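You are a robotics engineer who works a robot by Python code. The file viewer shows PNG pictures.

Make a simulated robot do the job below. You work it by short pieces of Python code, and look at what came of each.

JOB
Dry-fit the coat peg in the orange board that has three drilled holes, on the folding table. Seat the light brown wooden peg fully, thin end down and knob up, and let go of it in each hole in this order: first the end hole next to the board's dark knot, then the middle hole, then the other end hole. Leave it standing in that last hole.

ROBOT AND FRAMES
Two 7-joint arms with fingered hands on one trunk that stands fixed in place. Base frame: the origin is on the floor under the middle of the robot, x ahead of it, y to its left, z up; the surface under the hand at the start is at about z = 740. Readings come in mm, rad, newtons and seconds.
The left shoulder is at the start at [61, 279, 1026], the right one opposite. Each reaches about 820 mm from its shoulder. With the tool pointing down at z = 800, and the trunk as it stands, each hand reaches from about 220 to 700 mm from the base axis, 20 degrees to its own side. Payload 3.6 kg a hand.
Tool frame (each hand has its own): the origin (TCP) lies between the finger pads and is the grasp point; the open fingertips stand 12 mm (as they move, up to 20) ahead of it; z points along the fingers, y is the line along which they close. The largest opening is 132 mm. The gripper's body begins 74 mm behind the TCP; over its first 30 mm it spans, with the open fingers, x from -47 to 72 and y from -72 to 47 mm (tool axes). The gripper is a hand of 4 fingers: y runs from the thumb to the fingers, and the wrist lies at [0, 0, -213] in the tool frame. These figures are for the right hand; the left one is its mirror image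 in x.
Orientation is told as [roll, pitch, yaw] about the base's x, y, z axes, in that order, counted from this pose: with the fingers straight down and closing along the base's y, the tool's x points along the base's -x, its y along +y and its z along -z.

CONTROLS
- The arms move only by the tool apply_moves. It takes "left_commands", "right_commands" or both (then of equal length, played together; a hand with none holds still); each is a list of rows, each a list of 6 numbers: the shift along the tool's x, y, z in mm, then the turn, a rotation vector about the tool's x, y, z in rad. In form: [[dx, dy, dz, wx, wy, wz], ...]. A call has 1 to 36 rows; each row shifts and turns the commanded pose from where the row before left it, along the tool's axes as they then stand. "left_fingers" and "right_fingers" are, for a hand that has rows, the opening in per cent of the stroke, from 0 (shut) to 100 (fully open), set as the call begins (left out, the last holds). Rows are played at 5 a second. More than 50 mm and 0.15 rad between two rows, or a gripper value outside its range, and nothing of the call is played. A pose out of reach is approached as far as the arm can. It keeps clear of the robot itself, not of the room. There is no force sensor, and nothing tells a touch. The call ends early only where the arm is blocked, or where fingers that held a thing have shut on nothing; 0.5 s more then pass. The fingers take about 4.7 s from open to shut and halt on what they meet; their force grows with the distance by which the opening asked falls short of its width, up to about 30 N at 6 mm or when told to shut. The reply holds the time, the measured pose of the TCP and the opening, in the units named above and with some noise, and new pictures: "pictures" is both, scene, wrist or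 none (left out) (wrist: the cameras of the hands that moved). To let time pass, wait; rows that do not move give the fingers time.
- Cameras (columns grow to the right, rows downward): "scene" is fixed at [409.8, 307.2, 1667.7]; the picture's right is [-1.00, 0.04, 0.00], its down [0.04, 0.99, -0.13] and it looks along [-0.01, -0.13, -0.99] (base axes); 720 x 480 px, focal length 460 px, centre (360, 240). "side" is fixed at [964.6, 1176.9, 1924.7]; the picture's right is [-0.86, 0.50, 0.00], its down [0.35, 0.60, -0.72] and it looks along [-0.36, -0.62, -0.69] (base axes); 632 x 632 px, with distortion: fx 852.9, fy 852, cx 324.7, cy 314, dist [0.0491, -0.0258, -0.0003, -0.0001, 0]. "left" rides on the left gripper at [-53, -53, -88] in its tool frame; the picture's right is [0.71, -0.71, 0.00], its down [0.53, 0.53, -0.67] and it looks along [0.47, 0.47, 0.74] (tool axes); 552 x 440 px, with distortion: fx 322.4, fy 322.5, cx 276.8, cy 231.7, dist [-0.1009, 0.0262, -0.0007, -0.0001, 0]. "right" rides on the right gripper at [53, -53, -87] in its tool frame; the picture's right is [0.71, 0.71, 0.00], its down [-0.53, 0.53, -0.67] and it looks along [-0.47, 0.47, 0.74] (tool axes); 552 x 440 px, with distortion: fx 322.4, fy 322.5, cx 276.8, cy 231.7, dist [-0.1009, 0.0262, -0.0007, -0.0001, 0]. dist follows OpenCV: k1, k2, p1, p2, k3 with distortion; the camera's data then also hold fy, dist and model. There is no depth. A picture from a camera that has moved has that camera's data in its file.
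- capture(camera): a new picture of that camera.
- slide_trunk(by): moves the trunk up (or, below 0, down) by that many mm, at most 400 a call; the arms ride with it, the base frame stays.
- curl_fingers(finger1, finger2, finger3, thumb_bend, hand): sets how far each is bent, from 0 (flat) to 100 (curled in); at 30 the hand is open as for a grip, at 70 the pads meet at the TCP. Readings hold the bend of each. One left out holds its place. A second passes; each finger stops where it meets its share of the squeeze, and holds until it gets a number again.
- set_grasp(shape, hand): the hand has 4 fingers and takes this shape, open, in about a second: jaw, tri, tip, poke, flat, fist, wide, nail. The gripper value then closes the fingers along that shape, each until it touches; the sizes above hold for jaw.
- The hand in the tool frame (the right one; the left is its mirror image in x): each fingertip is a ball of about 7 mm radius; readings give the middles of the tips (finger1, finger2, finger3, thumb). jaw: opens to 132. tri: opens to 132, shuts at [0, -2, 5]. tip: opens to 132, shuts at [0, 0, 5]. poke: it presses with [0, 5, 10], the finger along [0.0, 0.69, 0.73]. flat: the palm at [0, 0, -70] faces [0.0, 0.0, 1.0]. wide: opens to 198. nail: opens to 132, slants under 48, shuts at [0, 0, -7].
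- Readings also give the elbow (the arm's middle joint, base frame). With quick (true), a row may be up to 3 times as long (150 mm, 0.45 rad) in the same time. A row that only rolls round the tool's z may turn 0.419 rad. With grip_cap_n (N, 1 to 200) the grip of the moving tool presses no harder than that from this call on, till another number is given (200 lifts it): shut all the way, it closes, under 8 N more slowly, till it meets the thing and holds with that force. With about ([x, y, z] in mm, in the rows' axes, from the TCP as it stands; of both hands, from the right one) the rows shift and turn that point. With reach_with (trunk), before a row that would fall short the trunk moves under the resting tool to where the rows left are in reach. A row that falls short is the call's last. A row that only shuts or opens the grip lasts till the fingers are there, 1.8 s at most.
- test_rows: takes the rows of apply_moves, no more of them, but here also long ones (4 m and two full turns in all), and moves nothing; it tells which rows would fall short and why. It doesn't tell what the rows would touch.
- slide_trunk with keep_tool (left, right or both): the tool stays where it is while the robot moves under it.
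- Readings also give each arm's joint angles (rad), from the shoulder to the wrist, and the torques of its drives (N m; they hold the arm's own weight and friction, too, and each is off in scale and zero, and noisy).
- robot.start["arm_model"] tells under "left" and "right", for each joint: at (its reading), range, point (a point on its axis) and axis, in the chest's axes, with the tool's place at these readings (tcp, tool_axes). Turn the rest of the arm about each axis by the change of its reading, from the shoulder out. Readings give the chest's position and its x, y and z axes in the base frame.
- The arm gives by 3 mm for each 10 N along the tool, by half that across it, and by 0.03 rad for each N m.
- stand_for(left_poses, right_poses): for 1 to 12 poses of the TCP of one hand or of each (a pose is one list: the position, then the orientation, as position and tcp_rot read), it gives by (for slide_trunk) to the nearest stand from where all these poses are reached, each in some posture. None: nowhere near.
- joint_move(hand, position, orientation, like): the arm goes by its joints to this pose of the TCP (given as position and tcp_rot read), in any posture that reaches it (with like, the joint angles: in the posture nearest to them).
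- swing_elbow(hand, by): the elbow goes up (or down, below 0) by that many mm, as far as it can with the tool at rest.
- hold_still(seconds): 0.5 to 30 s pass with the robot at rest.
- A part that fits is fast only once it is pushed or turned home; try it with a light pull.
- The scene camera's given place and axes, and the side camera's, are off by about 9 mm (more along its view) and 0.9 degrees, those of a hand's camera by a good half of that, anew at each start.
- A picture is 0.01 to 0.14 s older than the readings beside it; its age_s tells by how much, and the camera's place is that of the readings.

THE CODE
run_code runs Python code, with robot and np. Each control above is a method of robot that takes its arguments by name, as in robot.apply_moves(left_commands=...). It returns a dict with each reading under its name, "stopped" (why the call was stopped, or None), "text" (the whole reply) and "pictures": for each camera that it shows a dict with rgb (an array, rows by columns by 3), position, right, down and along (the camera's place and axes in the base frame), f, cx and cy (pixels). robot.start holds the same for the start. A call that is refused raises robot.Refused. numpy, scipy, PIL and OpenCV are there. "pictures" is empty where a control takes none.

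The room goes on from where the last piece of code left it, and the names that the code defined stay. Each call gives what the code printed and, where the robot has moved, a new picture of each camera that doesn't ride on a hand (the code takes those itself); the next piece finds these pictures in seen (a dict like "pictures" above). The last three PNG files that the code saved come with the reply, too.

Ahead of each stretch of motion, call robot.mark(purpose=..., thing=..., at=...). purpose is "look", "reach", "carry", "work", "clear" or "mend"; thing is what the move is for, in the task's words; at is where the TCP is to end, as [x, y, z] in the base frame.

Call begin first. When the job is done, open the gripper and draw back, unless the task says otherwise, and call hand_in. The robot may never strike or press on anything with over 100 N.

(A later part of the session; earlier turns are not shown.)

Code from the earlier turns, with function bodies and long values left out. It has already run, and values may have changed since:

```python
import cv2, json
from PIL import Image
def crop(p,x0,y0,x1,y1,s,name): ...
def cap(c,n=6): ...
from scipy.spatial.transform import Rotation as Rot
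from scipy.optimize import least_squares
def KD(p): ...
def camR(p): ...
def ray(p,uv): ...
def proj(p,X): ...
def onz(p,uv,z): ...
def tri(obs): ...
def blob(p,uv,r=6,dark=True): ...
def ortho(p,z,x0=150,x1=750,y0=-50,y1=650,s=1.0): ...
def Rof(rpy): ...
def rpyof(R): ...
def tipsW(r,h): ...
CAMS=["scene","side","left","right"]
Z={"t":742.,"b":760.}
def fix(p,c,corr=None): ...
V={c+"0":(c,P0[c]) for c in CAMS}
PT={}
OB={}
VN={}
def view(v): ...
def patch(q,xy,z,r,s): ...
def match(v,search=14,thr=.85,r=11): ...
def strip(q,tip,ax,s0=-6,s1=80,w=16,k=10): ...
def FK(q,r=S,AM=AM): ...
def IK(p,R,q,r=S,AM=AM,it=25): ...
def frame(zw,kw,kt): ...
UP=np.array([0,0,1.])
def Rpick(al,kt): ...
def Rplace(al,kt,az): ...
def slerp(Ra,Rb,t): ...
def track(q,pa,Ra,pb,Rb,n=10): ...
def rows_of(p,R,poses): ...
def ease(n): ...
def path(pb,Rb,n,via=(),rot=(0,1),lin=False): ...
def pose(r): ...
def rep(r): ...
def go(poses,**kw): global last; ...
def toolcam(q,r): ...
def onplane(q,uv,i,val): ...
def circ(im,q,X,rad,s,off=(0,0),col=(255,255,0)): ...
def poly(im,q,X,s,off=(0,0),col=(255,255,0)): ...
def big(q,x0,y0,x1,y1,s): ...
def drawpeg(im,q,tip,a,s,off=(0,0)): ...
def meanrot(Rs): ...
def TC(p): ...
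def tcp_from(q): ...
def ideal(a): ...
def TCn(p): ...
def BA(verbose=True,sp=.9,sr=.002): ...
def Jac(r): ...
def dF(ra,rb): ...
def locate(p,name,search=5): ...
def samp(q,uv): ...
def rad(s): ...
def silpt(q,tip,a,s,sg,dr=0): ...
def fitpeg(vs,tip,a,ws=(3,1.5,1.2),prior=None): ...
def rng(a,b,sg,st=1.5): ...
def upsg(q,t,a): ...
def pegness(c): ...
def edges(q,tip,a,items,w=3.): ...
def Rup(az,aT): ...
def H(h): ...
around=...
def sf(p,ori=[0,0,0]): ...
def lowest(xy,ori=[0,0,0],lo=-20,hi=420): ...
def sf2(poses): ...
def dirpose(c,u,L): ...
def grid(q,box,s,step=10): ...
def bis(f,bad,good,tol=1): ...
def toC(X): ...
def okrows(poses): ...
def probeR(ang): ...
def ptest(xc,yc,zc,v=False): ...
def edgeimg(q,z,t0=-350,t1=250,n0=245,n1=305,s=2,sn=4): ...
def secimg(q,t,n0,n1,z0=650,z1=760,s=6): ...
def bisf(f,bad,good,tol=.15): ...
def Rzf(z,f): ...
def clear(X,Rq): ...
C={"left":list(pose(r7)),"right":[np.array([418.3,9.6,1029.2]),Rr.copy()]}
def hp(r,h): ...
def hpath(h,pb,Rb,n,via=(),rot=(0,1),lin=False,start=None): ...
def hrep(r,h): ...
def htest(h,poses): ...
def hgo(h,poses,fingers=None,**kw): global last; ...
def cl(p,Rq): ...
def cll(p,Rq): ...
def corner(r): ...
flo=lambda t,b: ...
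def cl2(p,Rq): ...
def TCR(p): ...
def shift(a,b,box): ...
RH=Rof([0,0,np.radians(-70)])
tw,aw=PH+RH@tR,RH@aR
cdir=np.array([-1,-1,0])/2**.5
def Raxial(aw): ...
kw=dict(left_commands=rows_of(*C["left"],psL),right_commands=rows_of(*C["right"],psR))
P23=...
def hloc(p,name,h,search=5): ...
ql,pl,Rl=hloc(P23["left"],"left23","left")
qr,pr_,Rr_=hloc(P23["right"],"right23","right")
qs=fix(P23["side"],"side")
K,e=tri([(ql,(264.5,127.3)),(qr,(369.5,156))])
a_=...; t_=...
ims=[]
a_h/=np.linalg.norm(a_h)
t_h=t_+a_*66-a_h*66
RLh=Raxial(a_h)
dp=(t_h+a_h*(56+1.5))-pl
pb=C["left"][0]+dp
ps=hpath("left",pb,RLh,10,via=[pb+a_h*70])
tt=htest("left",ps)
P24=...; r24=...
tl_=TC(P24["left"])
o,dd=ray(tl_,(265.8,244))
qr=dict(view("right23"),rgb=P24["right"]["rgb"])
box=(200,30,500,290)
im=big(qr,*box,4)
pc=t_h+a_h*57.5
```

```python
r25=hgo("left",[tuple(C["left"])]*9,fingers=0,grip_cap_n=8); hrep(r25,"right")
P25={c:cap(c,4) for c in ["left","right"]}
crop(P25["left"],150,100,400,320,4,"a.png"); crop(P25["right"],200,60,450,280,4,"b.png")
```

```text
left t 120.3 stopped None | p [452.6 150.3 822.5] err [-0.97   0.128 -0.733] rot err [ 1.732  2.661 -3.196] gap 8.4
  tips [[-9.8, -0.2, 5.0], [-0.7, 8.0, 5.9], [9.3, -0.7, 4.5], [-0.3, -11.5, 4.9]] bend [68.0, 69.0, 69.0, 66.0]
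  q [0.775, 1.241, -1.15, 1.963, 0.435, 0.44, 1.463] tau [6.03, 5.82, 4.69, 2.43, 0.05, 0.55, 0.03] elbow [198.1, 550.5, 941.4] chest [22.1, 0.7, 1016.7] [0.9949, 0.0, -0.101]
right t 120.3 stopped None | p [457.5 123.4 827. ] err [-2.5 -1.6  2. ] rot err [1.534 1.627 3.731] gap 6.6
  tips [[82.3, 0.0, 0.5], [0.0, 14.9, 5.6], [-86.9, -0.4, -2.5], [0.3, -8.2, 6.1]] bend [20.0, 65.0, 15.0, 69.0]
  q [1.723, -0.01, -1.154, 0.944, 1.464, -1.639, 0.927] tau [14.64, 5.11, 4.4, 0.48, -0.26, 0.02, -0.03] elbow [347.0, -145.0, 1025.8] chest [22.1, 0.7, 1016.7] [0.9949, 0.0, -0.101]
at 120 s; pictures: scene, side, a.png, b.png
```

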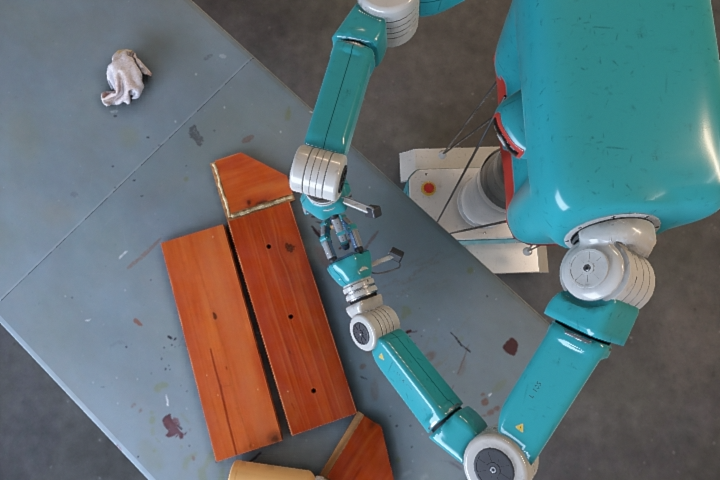

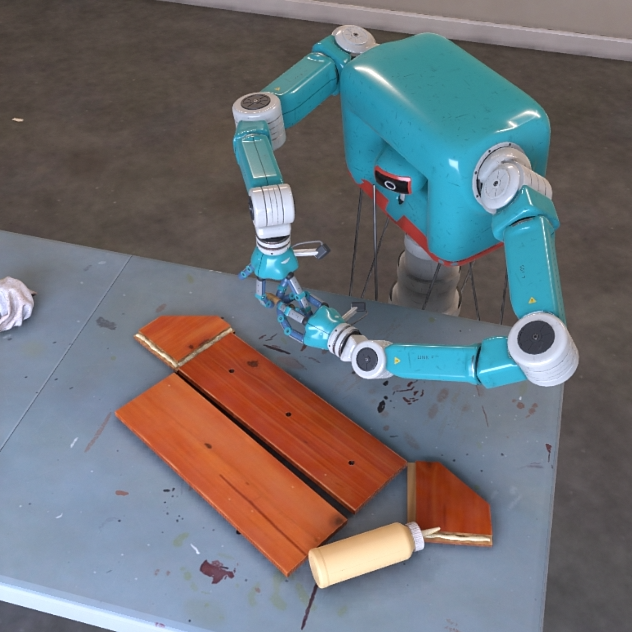

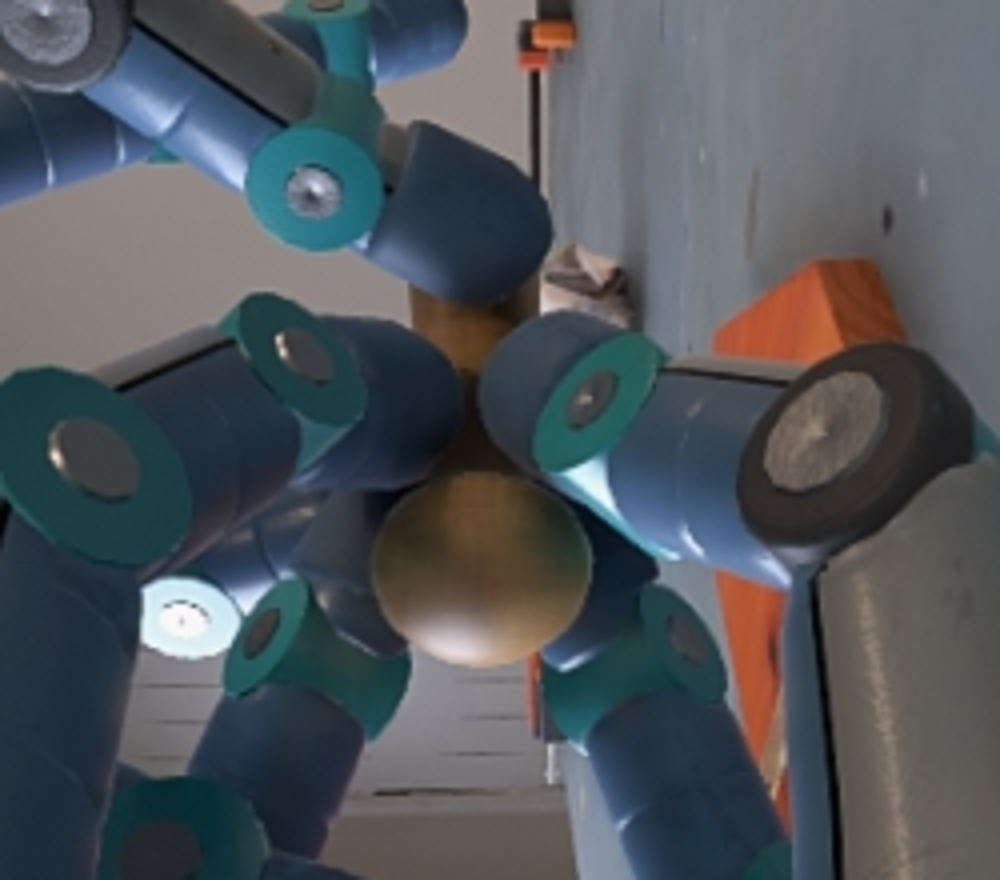

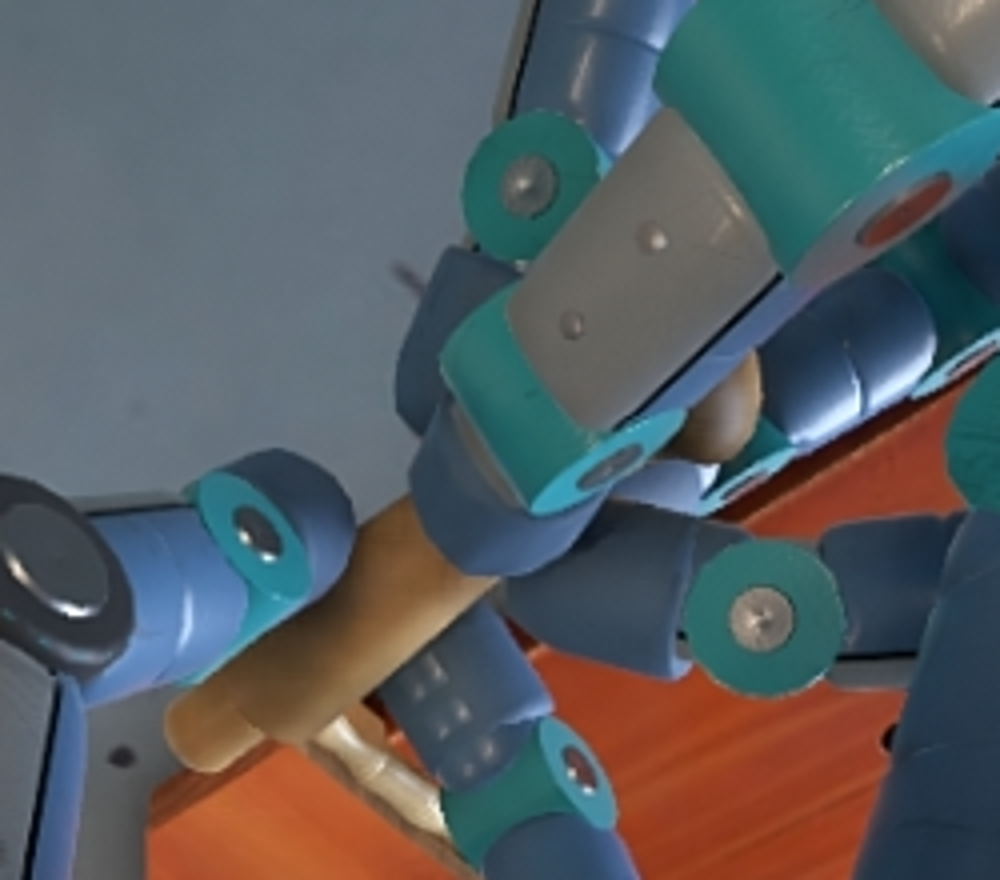

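```python
RL1=Rof([0,0,np.radians(168)]); tipT=np.array([0,-.8,55.5])
pb=H("h1")+UP*11-RL1@tipT
psL=[tuple(C["left"])]*7+hpath("left",pb,RL1,24,via=[C["left"][0]+np.array([30,40,25]),pb+np.array([-10,5,25])])
look=np.array([np.cos(np.radians(67)),np.sin(np.radians(67)),0])
RPk=Rot.from_rotvec(np.cross(-UP,look)*np.radians(8)).as_matrix()@Rof([0,0,np.radians(22)]); PPk=np.array([465,5,935.])
p1=C["right"][0]+UP*62
psR=[(C["right"][0]+UP*z,RH) for z in(5,16,31,47,62)]+hpath("right",PPk,RPk,16,via=[p1+UP*45],start=(p1,RH)); psR+=[psR[-1]]*(len(psL)-len(psR))
q=np.array(r25["left_joint angles"])
for i,(p_,R_) in enumerate(psL):
    q,e=IK(p_,R_,q,r25)
    if i%4==2: pts=FK(q,r25)[2]; print(p_.round(),"elbow",pts[3].round(),"tip",(p_+R_@tipT).round(),"cam",(p_+R_@[-62,-62,-100]).round(),q.round(2),round(e,3))
for h in["h2","h3"]: q,e=IK(H(h)+UP*44,RL1,q,r25); print(h,q.round(2),e.round(3))
robot.mark(purpose="clear",thing="right hand lets go of the peg",at=PPk.tolist())
r26=robot.curl_fingers(finger2=30,thumb=30,hand="right"); hrep(r26,"right"); hrep(r26,"left")
kw=dict(left_commands=rows_of(*C["left"],psL),right_commands=rows_of(*C["right"],psR))
tt=robot.test_rows(**kw)["text"]; print(tt)
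P26={c:cap(c,4) for c in ["left","right"]}
crop(P26["left"],150,100,400,320,4,"a.png"); crop(P26["right"],200,60,450,280,4,"b.png")
```

```text
[454. 150. 823.] elbow [201. 547. 941.] tip [472.  98. 821.] cam [337. 214. 825.] [ 0.77  1.23 -1.15  1.96  0.44  0.44  1.45] 0.0
[454. 150. 823.] elbow [201. 547. 941.] tip [472.  98. 821.] cam [337. 214. 825.] [ 0.77  1.23 -1.15  1.96  0.44  0.44  1.45] 0.0
[463. 160. 829.] elbow [221. 546. 984.] tip [477. 107. 821.] cam [352. 233. 835.] [ 0.99  1.3  -1.33  1.91  0.29  0.49  1.6 ] 0.0
[491. 176. 837.] elbow [ 260.  520. 1052.] tip [496. 126. 814.] cam [397. 267. 859.] [ 1.42  1.28 -1.64  1.74 -0.08  0.66  1.9 ] 0.0
[527. 185. 839.] elbow [ 300.  474. 1091.] tip [525. 145. 801.] cam [450. 284. 883.] [ 1.68  1.13 -1.8   1.51 -0.4   0.88  2.04] 0.0
[560. 188. 834.] elbow [ 334.  416. 1110.] tip [556. 164. 784.] cam [499. 284. 903.] [ 1.8   0.94 -1.86  1.3  -0.67  1.07  2.06] 0.0
[581. 187. 824.] elbow [ 354.  363. 1116.] tip [579. 180. 769.] cam [531. 269. 915.] [ 1.86  0.76 -1.89  1.19 -0.93  1.19  2.05] 0.0
[586. 186. 818.] elbow [ 359.  346. 1113.] tip [586. 187. 762.] cam [538. 260. 918.] [ 1.86  0.71 -1.87  1.18 -1.09  1.24  2.07] 0.0
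h2 [ 1.82  1.08 -1.94  1.47 -1.18  1.14  1.95] 0.0
h3 [ 1.75  1.4  -1.96  1.49 -1.21  1.15  1.66] 0.0
Traceback (most recent call last):
  File "code56", line 15, in <module>
    r26=robot.curl_fingers(finger2=30,thumb=30,hand="right"); hrep(r26,"right"); hrep(r26,"left")
Refused: name a hand and at least one of finger1, finger2, finger3, thumb_bend, and nothing else
at 120 s; pictures: none, as the robot has not moved
```

```python
r26=robot.curl_fingers(finger2=30,thumb_bend=30,hand="right"); hrep(r26,"right"); hrep(r26,"left")
kw=dict(left_commands=rows_of(*C["left"],psL),right_commands=rows_of(*C["right"],psR))
tt=robot.test_rows(**kw)["text"]; print(tt)
P26={c:cap(c,4) for c in ["left","right"]}
crop(P26["left"],150,100,400,320,4,"a.png"); crop(P26["right"],200,60,450,280,4,"b.png")
```

```text
right t 121.6 stopped None | p [457.7 123.3 827.2] err [-2.3 -1.7  2.2] rot err [1.536 1.625 1.731] gap 71.7
  tips [[82.3, 0.0, 0.5], [0.3, 25.8, 10.1], [-86.9, -0.4, -2.5], [0.6, -24.9, 10.3]] bend [20.0, 57.0, 15.0, 64.0]
  q [1.723, -0.01, -1.154, 0.942, 1.464, -1.639, 0.927] tau [14.34, 4.04, 4.05, 1.07, 0.0, -0.06, -0.03] elbow [347.0, -145.0, 1025.8] chest [22.1, 0.7, 1016.7] [0.9949, 0.0, -0.101]
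left t 121.6 stopped None | p [452.4 150.4 822.4] err [-1.17   0.228 -0.833] rot err [ 1.732  2.661 -3.196] gap 8.4
  tips [[-9.8, -0.2, 5.0], [-0.7, 8.0, 5.9], [9.3, -0.7, 4.5], [-0.3, -11.5, 4.9]] bend [68.0, 69.0, 69.0, 66.0]
  q [0.775, 1.241, -1.15, 1.963, 0.435, 0.44, 1.463] tau [6.5, 6.21, 5.01, 1.86, 0.18, 0.47, 0.04] elbow [201.0, 545.9, 942.5] chest [22.1, 0.7, 1016.7] [0.9949, 0.0, -0.101]
right hand would fall short: row 1, 2, 3, 4, 5 (row 1: the arm would meet the robot's body; short by 4.0 mm and 0.0 rad; another posture of the arm reaches the last pose; with reach_with the robot looks for a place from which the rows are in reach)
left fingertips at the last pose, as now bent (base frame): [[576.0, 188.0, 813.0], [584.0, 178.0, 812.0], [595.0, 184.0, 813.0], [588.0, 198.0, 813.0]]
right fingertips at the last pose, as now bent (base frame): [[387.0, -27.0, 928.0], [454.0, 28.0, 930.0], [543.0, 35.0, 948.0], [473.0, -19.0, 925.0]]
at 122 s; pictures: scene, side, a.png, b.png
```

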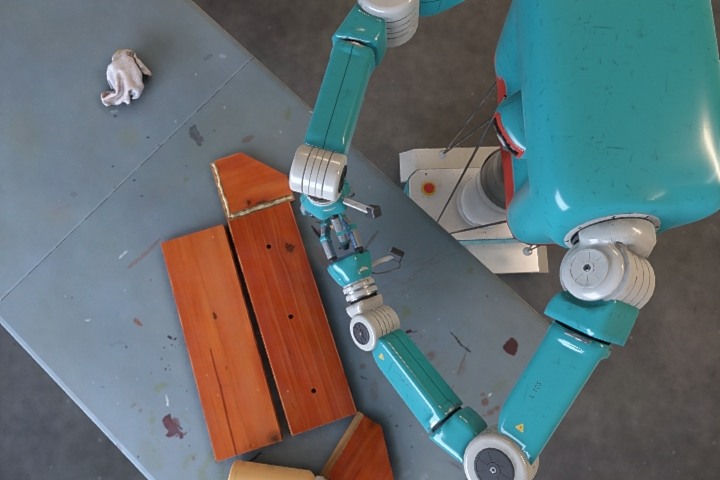

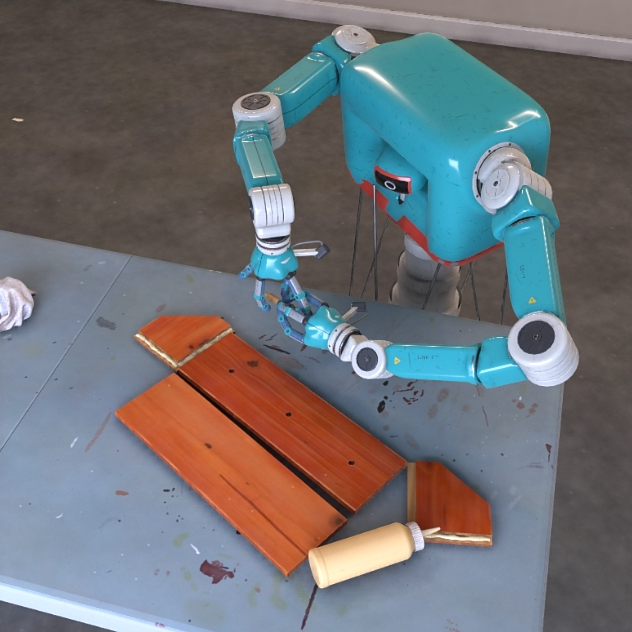

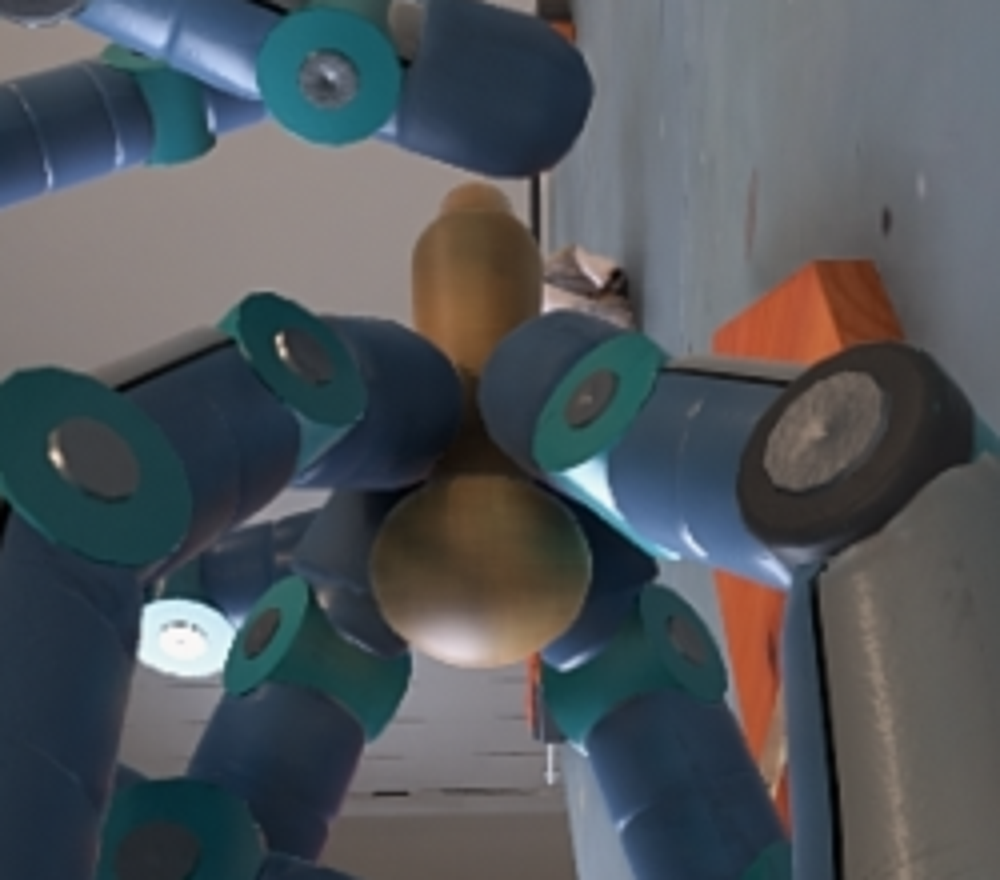

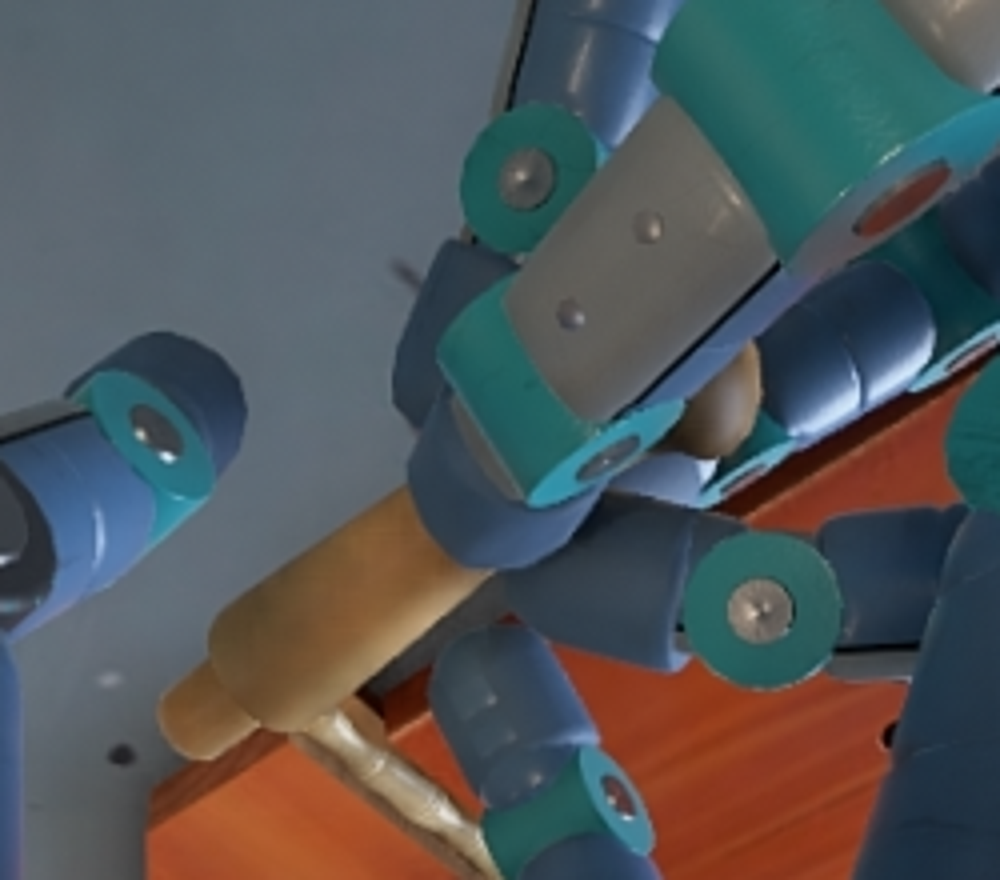

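```python
c0_=C["right"][0]
for dv in [(0,0,20),(0,-5,20),(2,-6,20),(3,-9,20),(5,0,20),(-5,0,20),(3,-8,0),(0,0,-10)]:
    print(dv,htest("right",[(c0_+np.array(dv)*k,RH) for k in(.5,1,2,3)]))
crop(cap("scene"),300,180,390,280,10,"a.png")
```

```text
(0, 0, 20) right hand would fall short: row 1, 2, 3, 4 (row 1: the arm would meet the robot's body; short by 10.0 mm and 0.0 rad; no clear posture reaches the last pose from here; it does with the tool turned by [0.244, 0.087, 0.0] rad about the base axes; with reach_with the robot looks for a place from which the rows are in reach)
(0, -5, 20) every row is in reach
(2, -6, 20) every row is in reach
(3, -9, 20) every row is in reach
(5, 0, 20) right hand would fall short: row 1, 2, 3, 4 (row 1: the arm would meet the robot's body; short by 10.0 mm and 0.0 rad; no clear posture reaches the last pose from here; it does with the tool turned by [0.244, 0.087, 0.0] rad about the base axes; with reach_with the robot looks for a place from which the rows are in reach)
(-5, 0, 20) every row is in reach
(3, -8, 0) every row is in reach
(0, 0, -10) every row is in reach
at 122 s; pictures: scene, side, a.png
```

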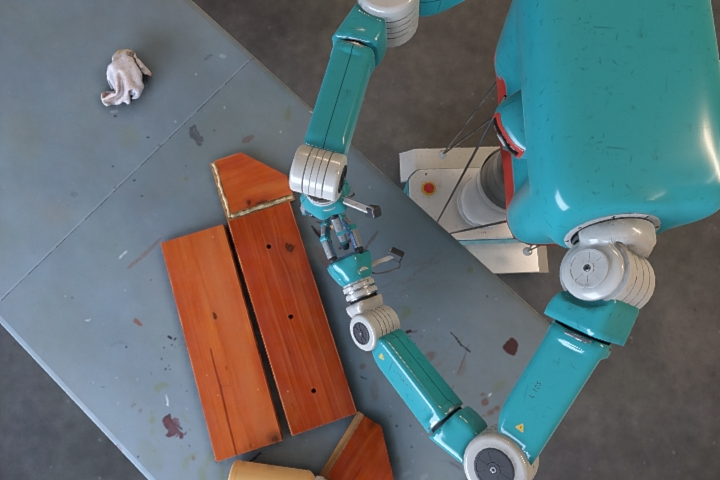

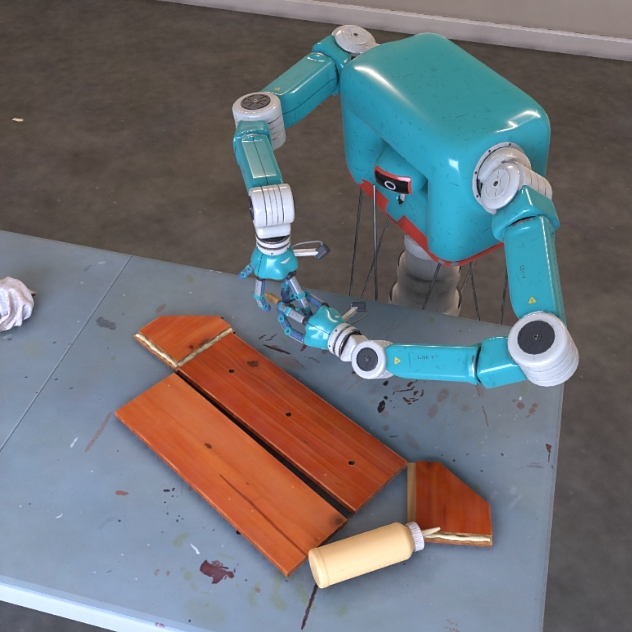

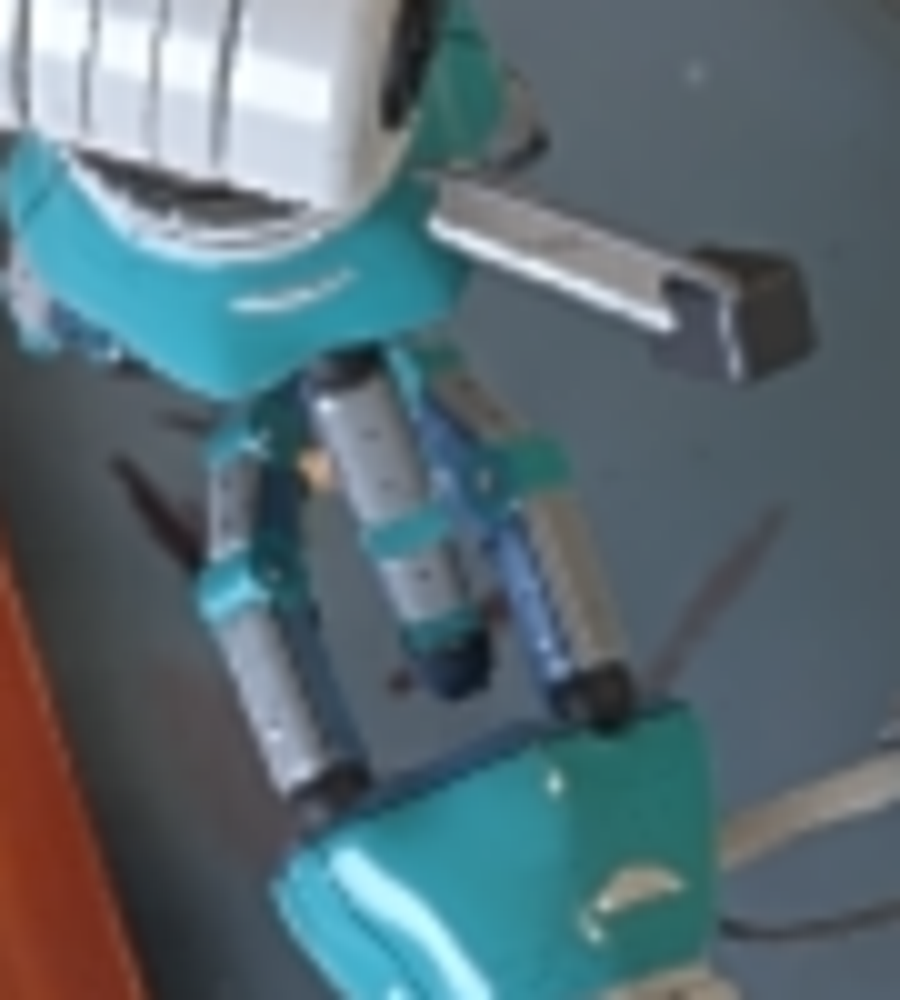

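```python
dv=np.array([2.4,-6,20])/20; p1=c0_+dv*62
psR=[(c0_+dv*z,RH) for z in(6,17,31,47,62)]+hpath("right",PPk,RPk,16,via=[p1+dv*42],start=(p1,RH)); psR+=[psR[-1]]*(len(psL)-len(psR))
kw=dict(left_commands=rows_of(*C["left"],psL),right_commands=rows_of(*C["right"],psR))
tt=robot.test_rows(**kw)["text"]; print(tt)
if tt.startswith("every"):
    robot.mark(purpose="carry",thing="light brown wooden peg to the end hole next to the knot",at=(H("h1")+UP*43.5).round(1).tolist())
    r27=robot.apply_moves(**kw); C["left"]=list(psL[-1]); C["right"]=list(psR[-1]); hrep(r27,"left"); hrep(r27,"right")
    P27={c:cap(c,8) for c in CAMS}
    crop(P27["left"],0,0,552,440,2,"a.png"); crop(P27["right"],0,0,552,440,2,"b.png")
    Image.fromarray(np.hstack([around(fix(P27[c],c),H("h1")+UP*25,w,s)[0] for c,w,s in[("side",25,10),("right",36,7),("left",50,5)] ][i][:500] for i in range(3)) if False else np.hstack([around(fix(P27[c],c),H("h1")+UP*25,w,s)[0][:500] for c,w,s in[("side",25,10),("right",36,7),("left",50,5)]])).save("c.png")
```

```text
every row is in reach
left fingertips at the last pose, as now bent (base frame): [[576.0, 188.0, 813.0], [584.0, 178.0, 812.0], [595.0, 184.0, 813.0], [588.0, 198.0, 813.0]]
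right fingertips at the last pose, as now bent (base frame): [[388.0, -27.0, 928.0], [454.0, 28.0, 930.0], [543.0, 35.0, 948.0], [473.0, -19.0, 925.0]]
left t 128.4 stopped None | p [585.6 184.6 816.4] err [-0.183 -1.441 -1.301] rot err [-1.391 -1.75   2.846] gap 8.5
  tips [[-9.8, -0.2, 5.0], [-0.7, 8.0, 5.9], [9.3, -0.7, 4.5], [-0.3, -11.5, 4.9]] bend [68.0, 69.0, 69.0, 66.0]
  q [1.981, 0.668, -2.094, 1.194, -0.892, 1.129, 2.002] tau [10.84, 3.72, 3.34, -3.63, -0.07, 0.08, -0.02] elbow [356.0, 329.3, 1140.6] chest [21.8, 0.4, 1015.8] [0.9948, 0.0, -0.1022]
right t 128.4 stopped None | p [463.5   3.3 936.7] err [-1.5 -1.7  1.7] rot err [5.839 4.023 2.596] gap 96.3
  tips [[82.3, 0.0, 0.5], [0.1, 75.0, 5.0], [-86.9, -0.4, -2.5], [0.6, -74.8, 4.2]] bend [20.0, 28.0, 15.0, 15.0]
  q [1.689, 0.478, -0.979, 1.511, 1.592, -1.733, -0.569] tau [14.74, 4.15, 5.28, 0.51, -0.06, -0.04, -0.06] elbow [375.9, -288.3, 1065.3] chest [21.8, 0.4, 1015.8] [0.9948, 0.0, -0.1022]
at 128 s; pictures: scene, side, a.png, b.png, c.png
```

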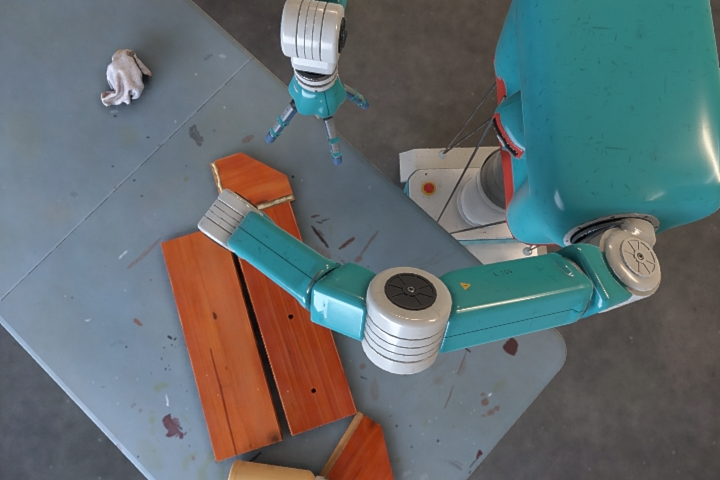

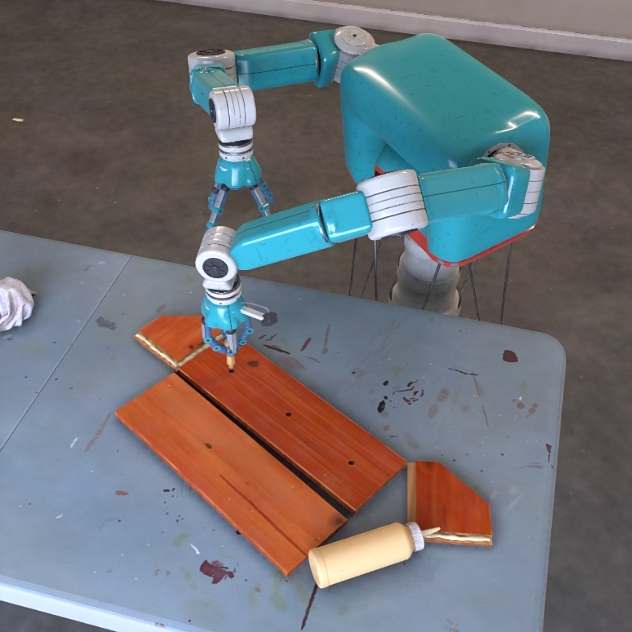

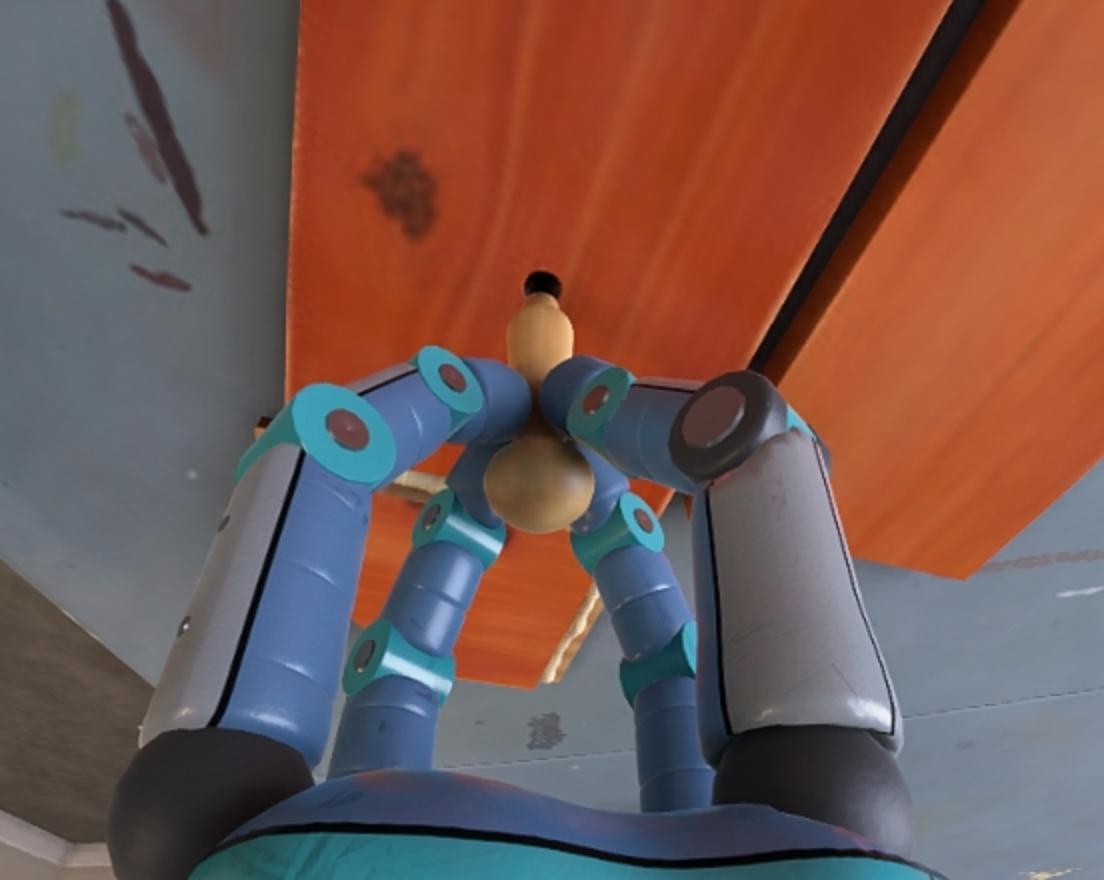

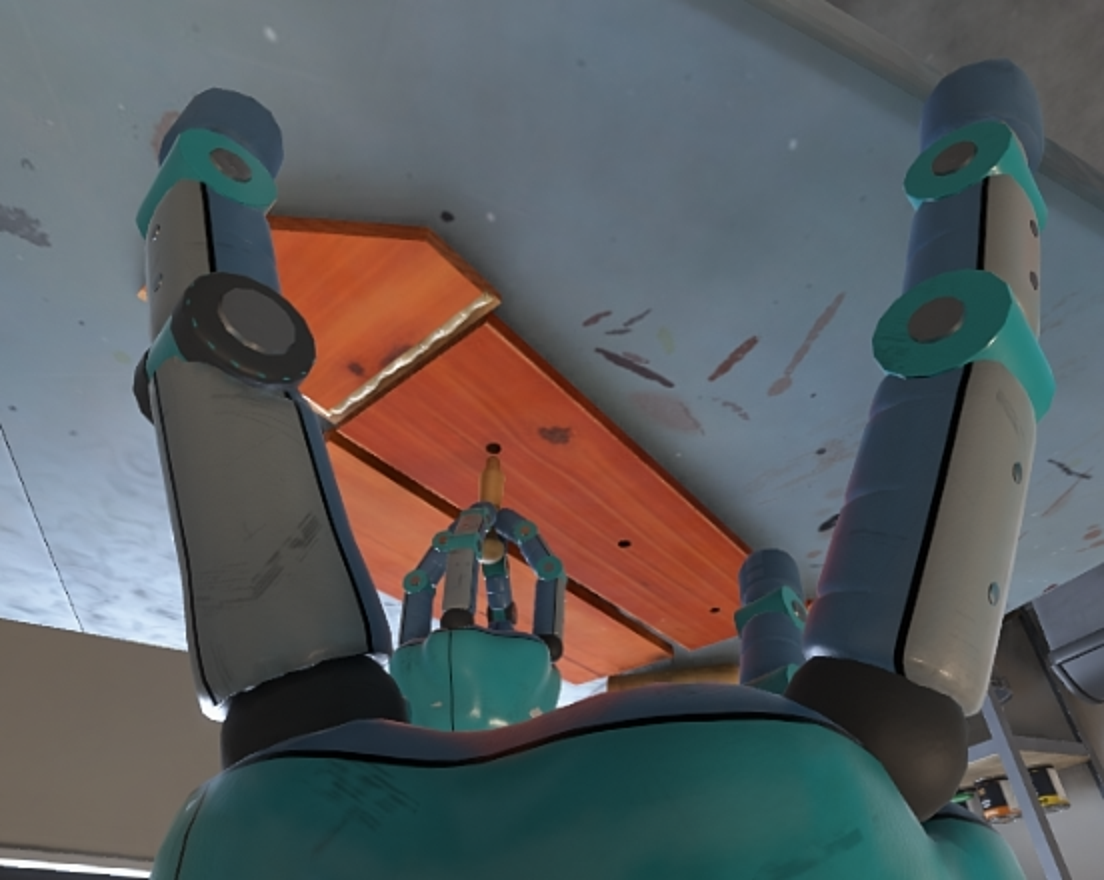

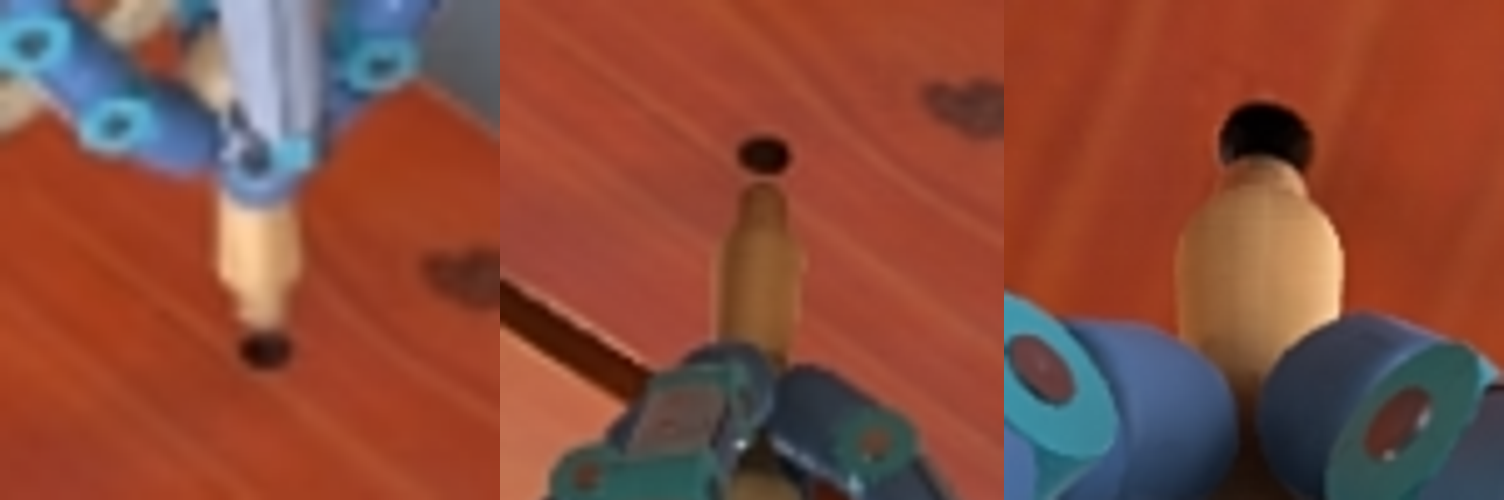

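```python
def holefit(q,X0,arc=None):
    # circle fit of the hole's rim on the board plane
    v=q["position"]-X0; az=np.arctan2(v[1],v[0]); c=X0.copy()
    for it in range(3):
        pts=[]
        for th in az+np.radians(np.arange(-arc,arc+1,8) if arc else np.arange(0,360,10)):
            u=np.array([np.cos(th),np.sin(th),0]); rr=np.arange(2,9.5,.05); f=(samp(q,proj(q,c+np.outer(rr,u)))[:,0]/255)**2.2
            k=np.where(f>.5*(f[-20:].mean()+f.min()))[0]; k=k[k>f.argmin()]
            if len(k): pts.append((c+rr[k[0]]*u)[:2])
        pts=np.array(pts); s=least_squares(lambda x:np.linalg.norm(pts-x[:2],axis=1)-x[2],np.r_[c[:2],5],loss="soft_l1",f_scale=.15); c[:2]=s.x[:2]
    return c,s.x[2]
def elev(q,X,z0=-14,z1=50,w=14,k=14):
    v=X-q["position"]; v[2]=0; v/=np.linalg.norm(v); n=np.cross(v,UP)
    Wg,Zg=np.meshgrid(np.arange(-w*k,w*k+1)/k,np.arange(z1*k,z0*k,-1)/k)
    uv=proj(q,X+Wg.reshape(-1,1)*n+Zg.reshape(-1,1)*UP).astype(np.float32)
    return cv2.remap(q["rgb"],uv[:,0].reshape(Wg.shape),uv[:,1].reshape(Wg.shape),cv2.INTER_CUBIC),n
def lateral(q,X,n,zs):
    out=[]
    for z in zs:
        w=np.arange(-14,14.01,.05); c=np.mean([samp(q,proj(q,X+np.outer(w,n)+UP*(z+dz))) for dz in(-1,0,1)],0); L=(c/255)**2.2
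        ratio=np.r_[L[:30,1]/L[:30,0],L[-30:,1]/L[-30:,0]].mean(); f=L[:,1]-ratio*L[:,0]; m=np.where(c[:,1]/(c[:,0]+1)>.58)[0]
        if len(m)<40: out.append((z,np.nan,np.nan)); continue
        px=1/np.linalg.norm(proj(q,X+n)-proj(q,X)); din=int(max(1.3*px,.8)/.05); e=[]
        for i0,sg in((m[0],1),(m[-1],-1)):
            ref=f[np.clip(i0+sg*din,0,len(w)-1)]; j=np.clip(i0+sg*din,0,len(w)-1)
            while 0<j<len(w)-1 and f[j]>.5*ref: j-=sg
            e.append(w[j])
        out.append((z,(e[0]+e[1])/2,e[1]-e[0]))
    return np.array(out)
def look3(Pq,h,name,zs=(14,17,26,29,32,35),Xl=None):
    Q={"left":hloc(Pq["left"],"left"+name,"left")[0],"right":hloc(Pq["right"],"right"+name,"right")[0],"side":fix(Pq["side"],"side")}; ims=[]; res={}
    for c,q in Q.items():
        if c=="side": X,r_=holefit(view("side0"),H(h))
        else: X,r_=holefit(q,H(h),105 if c=="left" else 120)
        q["position"]=q["position"]+H(h)-X
        im,n=elev(q,H(h)); la=lateral(q,H(h),n,zs); res[c]=(n,la); print(c,"hole off",(X-H(h))[:2],"r",round(r_,2),"n",n[:2],"lat",la[:,1].round(2),"w",la[:,2].round(1))
        for x in(-5,0,5): cv2.line(im,(196+14*x,0),(196+14*x,im.shape[0]),(0,255,0),1)
        for z in range(0,50,10): cv2.line(im,(0,(50-z)*14),(20,(50-z)*14),(255,255,255),1)
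        ims.append(im)
    Image.fromarray(np.hstack(ims)).save("a.png"); return Q,res
Q,res=look3(P27,"h1","27")
K,e=tri([(Q["left"],(269.2,242.3)),(Q["right"],(244.3,275))]); print("knob",K-H("h1"),e)
crop(P27["right"],225,210,265,290,12,"b.png"); crop(P27["left"],230,125,310,275,7,"c.png")
```

```text
left27 11 [-0.379 -1.014 -0.926  0.001 -0.    -0.   ] [584.937 186.406 817.969]
right27 23 [-0.006 -0.798 -0.417  0.001 -0.001 -0.001] [464.166   3.105 937.154]
left hole off [-0.058  0.229] r 5.11 n [-0.855 -0.519] lat [ 0.13  0.2   0.45  0.5   0.45 -0.17] w [11.6 13.7 15.9 15.4 15.  26.8]
right hole off [-0.067 -0.1  ] r 5.21 n [ 0.869 -0.495] lat [  nan -1.12 -0.02  0.13 -1.82 -1.97] w [ nan  5.7 17.6 16.5 12.8 12.9]
side hole off [ 0.119 -0.188] r 5.14 n [-0.932  0.362] lat [0.1  0.45 0.58 0.63 0.75 0.7 ] w [ 7.7 10.1 14.3 13.9 13.6 13. ]
knob [-1.007  1.174 77.261] [array([-0.8, -0.9]), array([-0.3,  0.2])]
at 128 s; pictures: a.png, b.png, c.png
```

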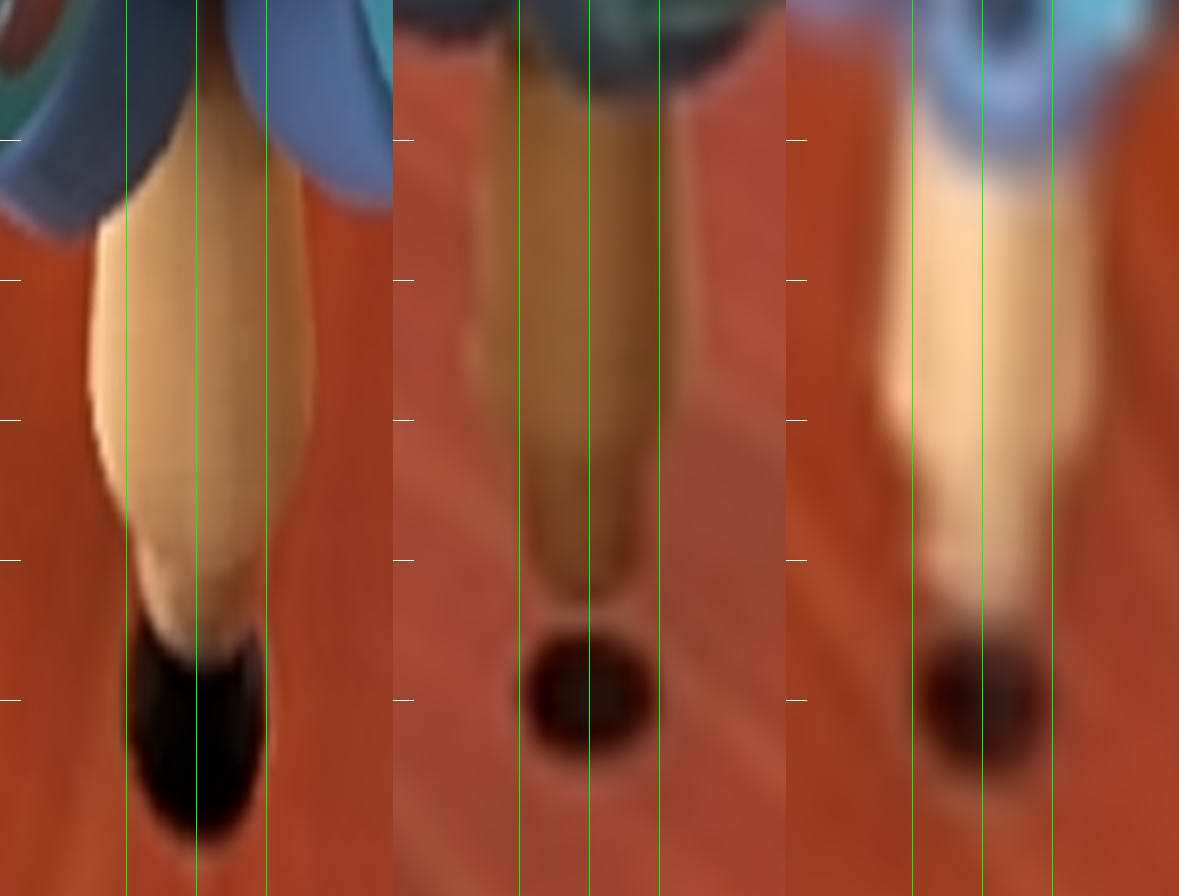

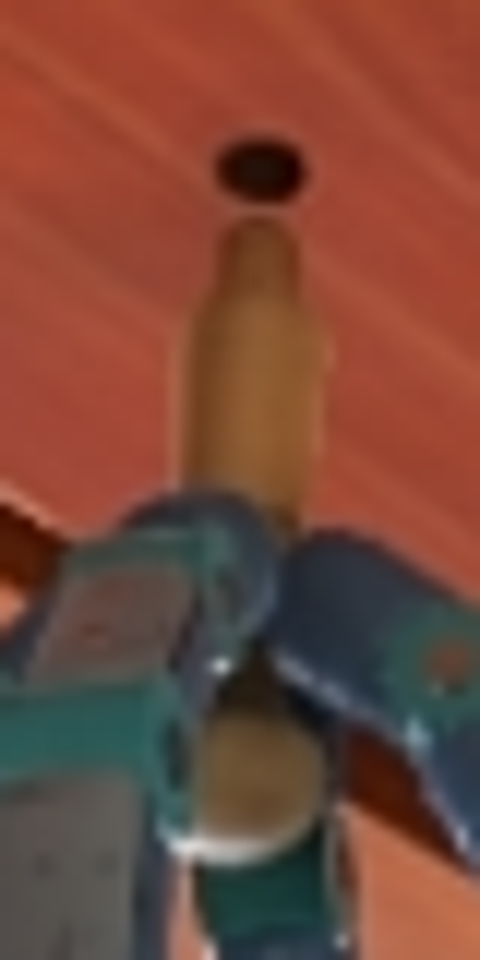

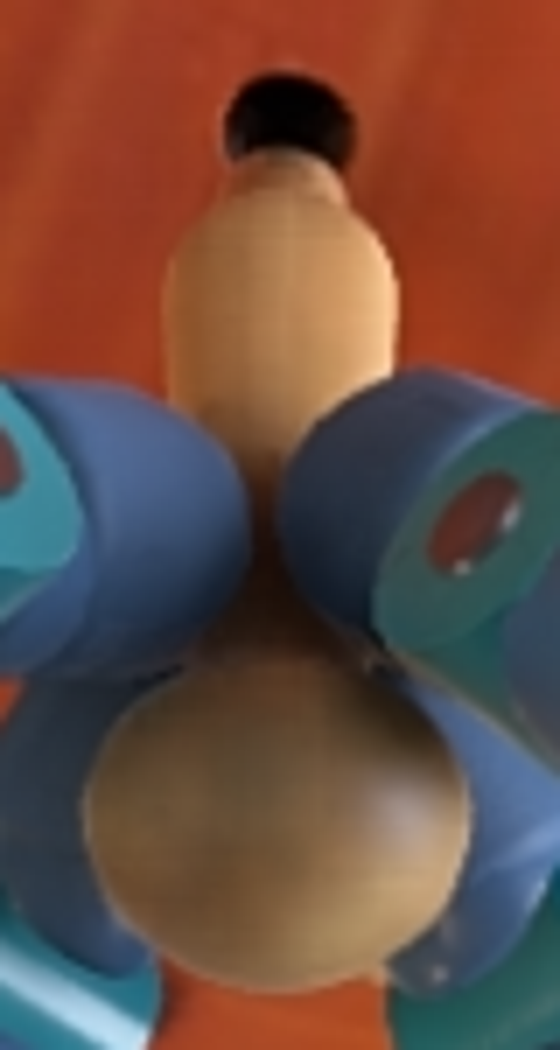

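```python
robot.mark(purpose="work",thing="seat the peg in the end hole next to the knot",at=(H("h1")+UP*43.5).round(1).tolist())
hov1=C["left"][0].copy(); pb=hov1+[.35,-.1,-16]
r28=hgo("left",hpath("left",pb,RL1,5,via=[pb+UP*10])); print(dF(r27,r28)[0])
P28={c:cap(c,6) for c in ["left","right","side"]}
def show(Pq,h,name):
    ql,pl,Rl=hloc(Pq["left"],"left"+name,"left"); ims=[]
    for q in(ql,dict(Q["right"],rgb=Pq["right"]["rgb"]),dict(Q["side"],rgb=Pq["side"]["rgb"])):
        im,n=elev(q,H(h),-16,84,22,9)
        for x in(-5,5): cv2.line(im,(198+9*x,740),(198+9*x,772),(0,255,0),1)
        for z in list(range(0,80,10))+[54,60.7]: cv2.line(im,(0,int((84-z)*9)),(20 if z%10==0 else 60,int((84-z)*9)),(255,255,255),1)
        ims.append(im)
    Image.fromarray(np.hstack(ims)).save("a.png"); crop(Pq["left"],190,110,350,290,5,"b.png"); return ql,pl,Rl
_=show(P28,"h1","28")
```

```text
left t 129.8 stopped None | p [587.3 186.1 802.3] err [1.167 0.159 0.599] rot err [-1.391 -1.75   2.846] gap 8.3
  tips [[-9.8, -0.2, 5.0], [-0.7, 8.0, 5.9], [9.3, -0.7, 4.5], [-0.3, -11.5, 4.9]] bend [68.0, 69.0, 69.0, 66.0]
  q [1.953, 0.654, -2.1, 1.185, -0.901, 1.105, 2.004] tau [10.69, 3.5, 3.68, -3.29, -0.06, 0.05, -0.03] elbow [359.0, 327.5, 1128.9] chest [21.8, 0.4, 1015.8] [0.9948, 0.0, -0.1022]
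[0.463 0.572 0.166]
left28 10 [-0.575  0.467 -0.61  -0.    -0.    -0.   ] [585.674 186.938 802.521]
at 130 s; pictures: scene, side, a.png, b.png
```

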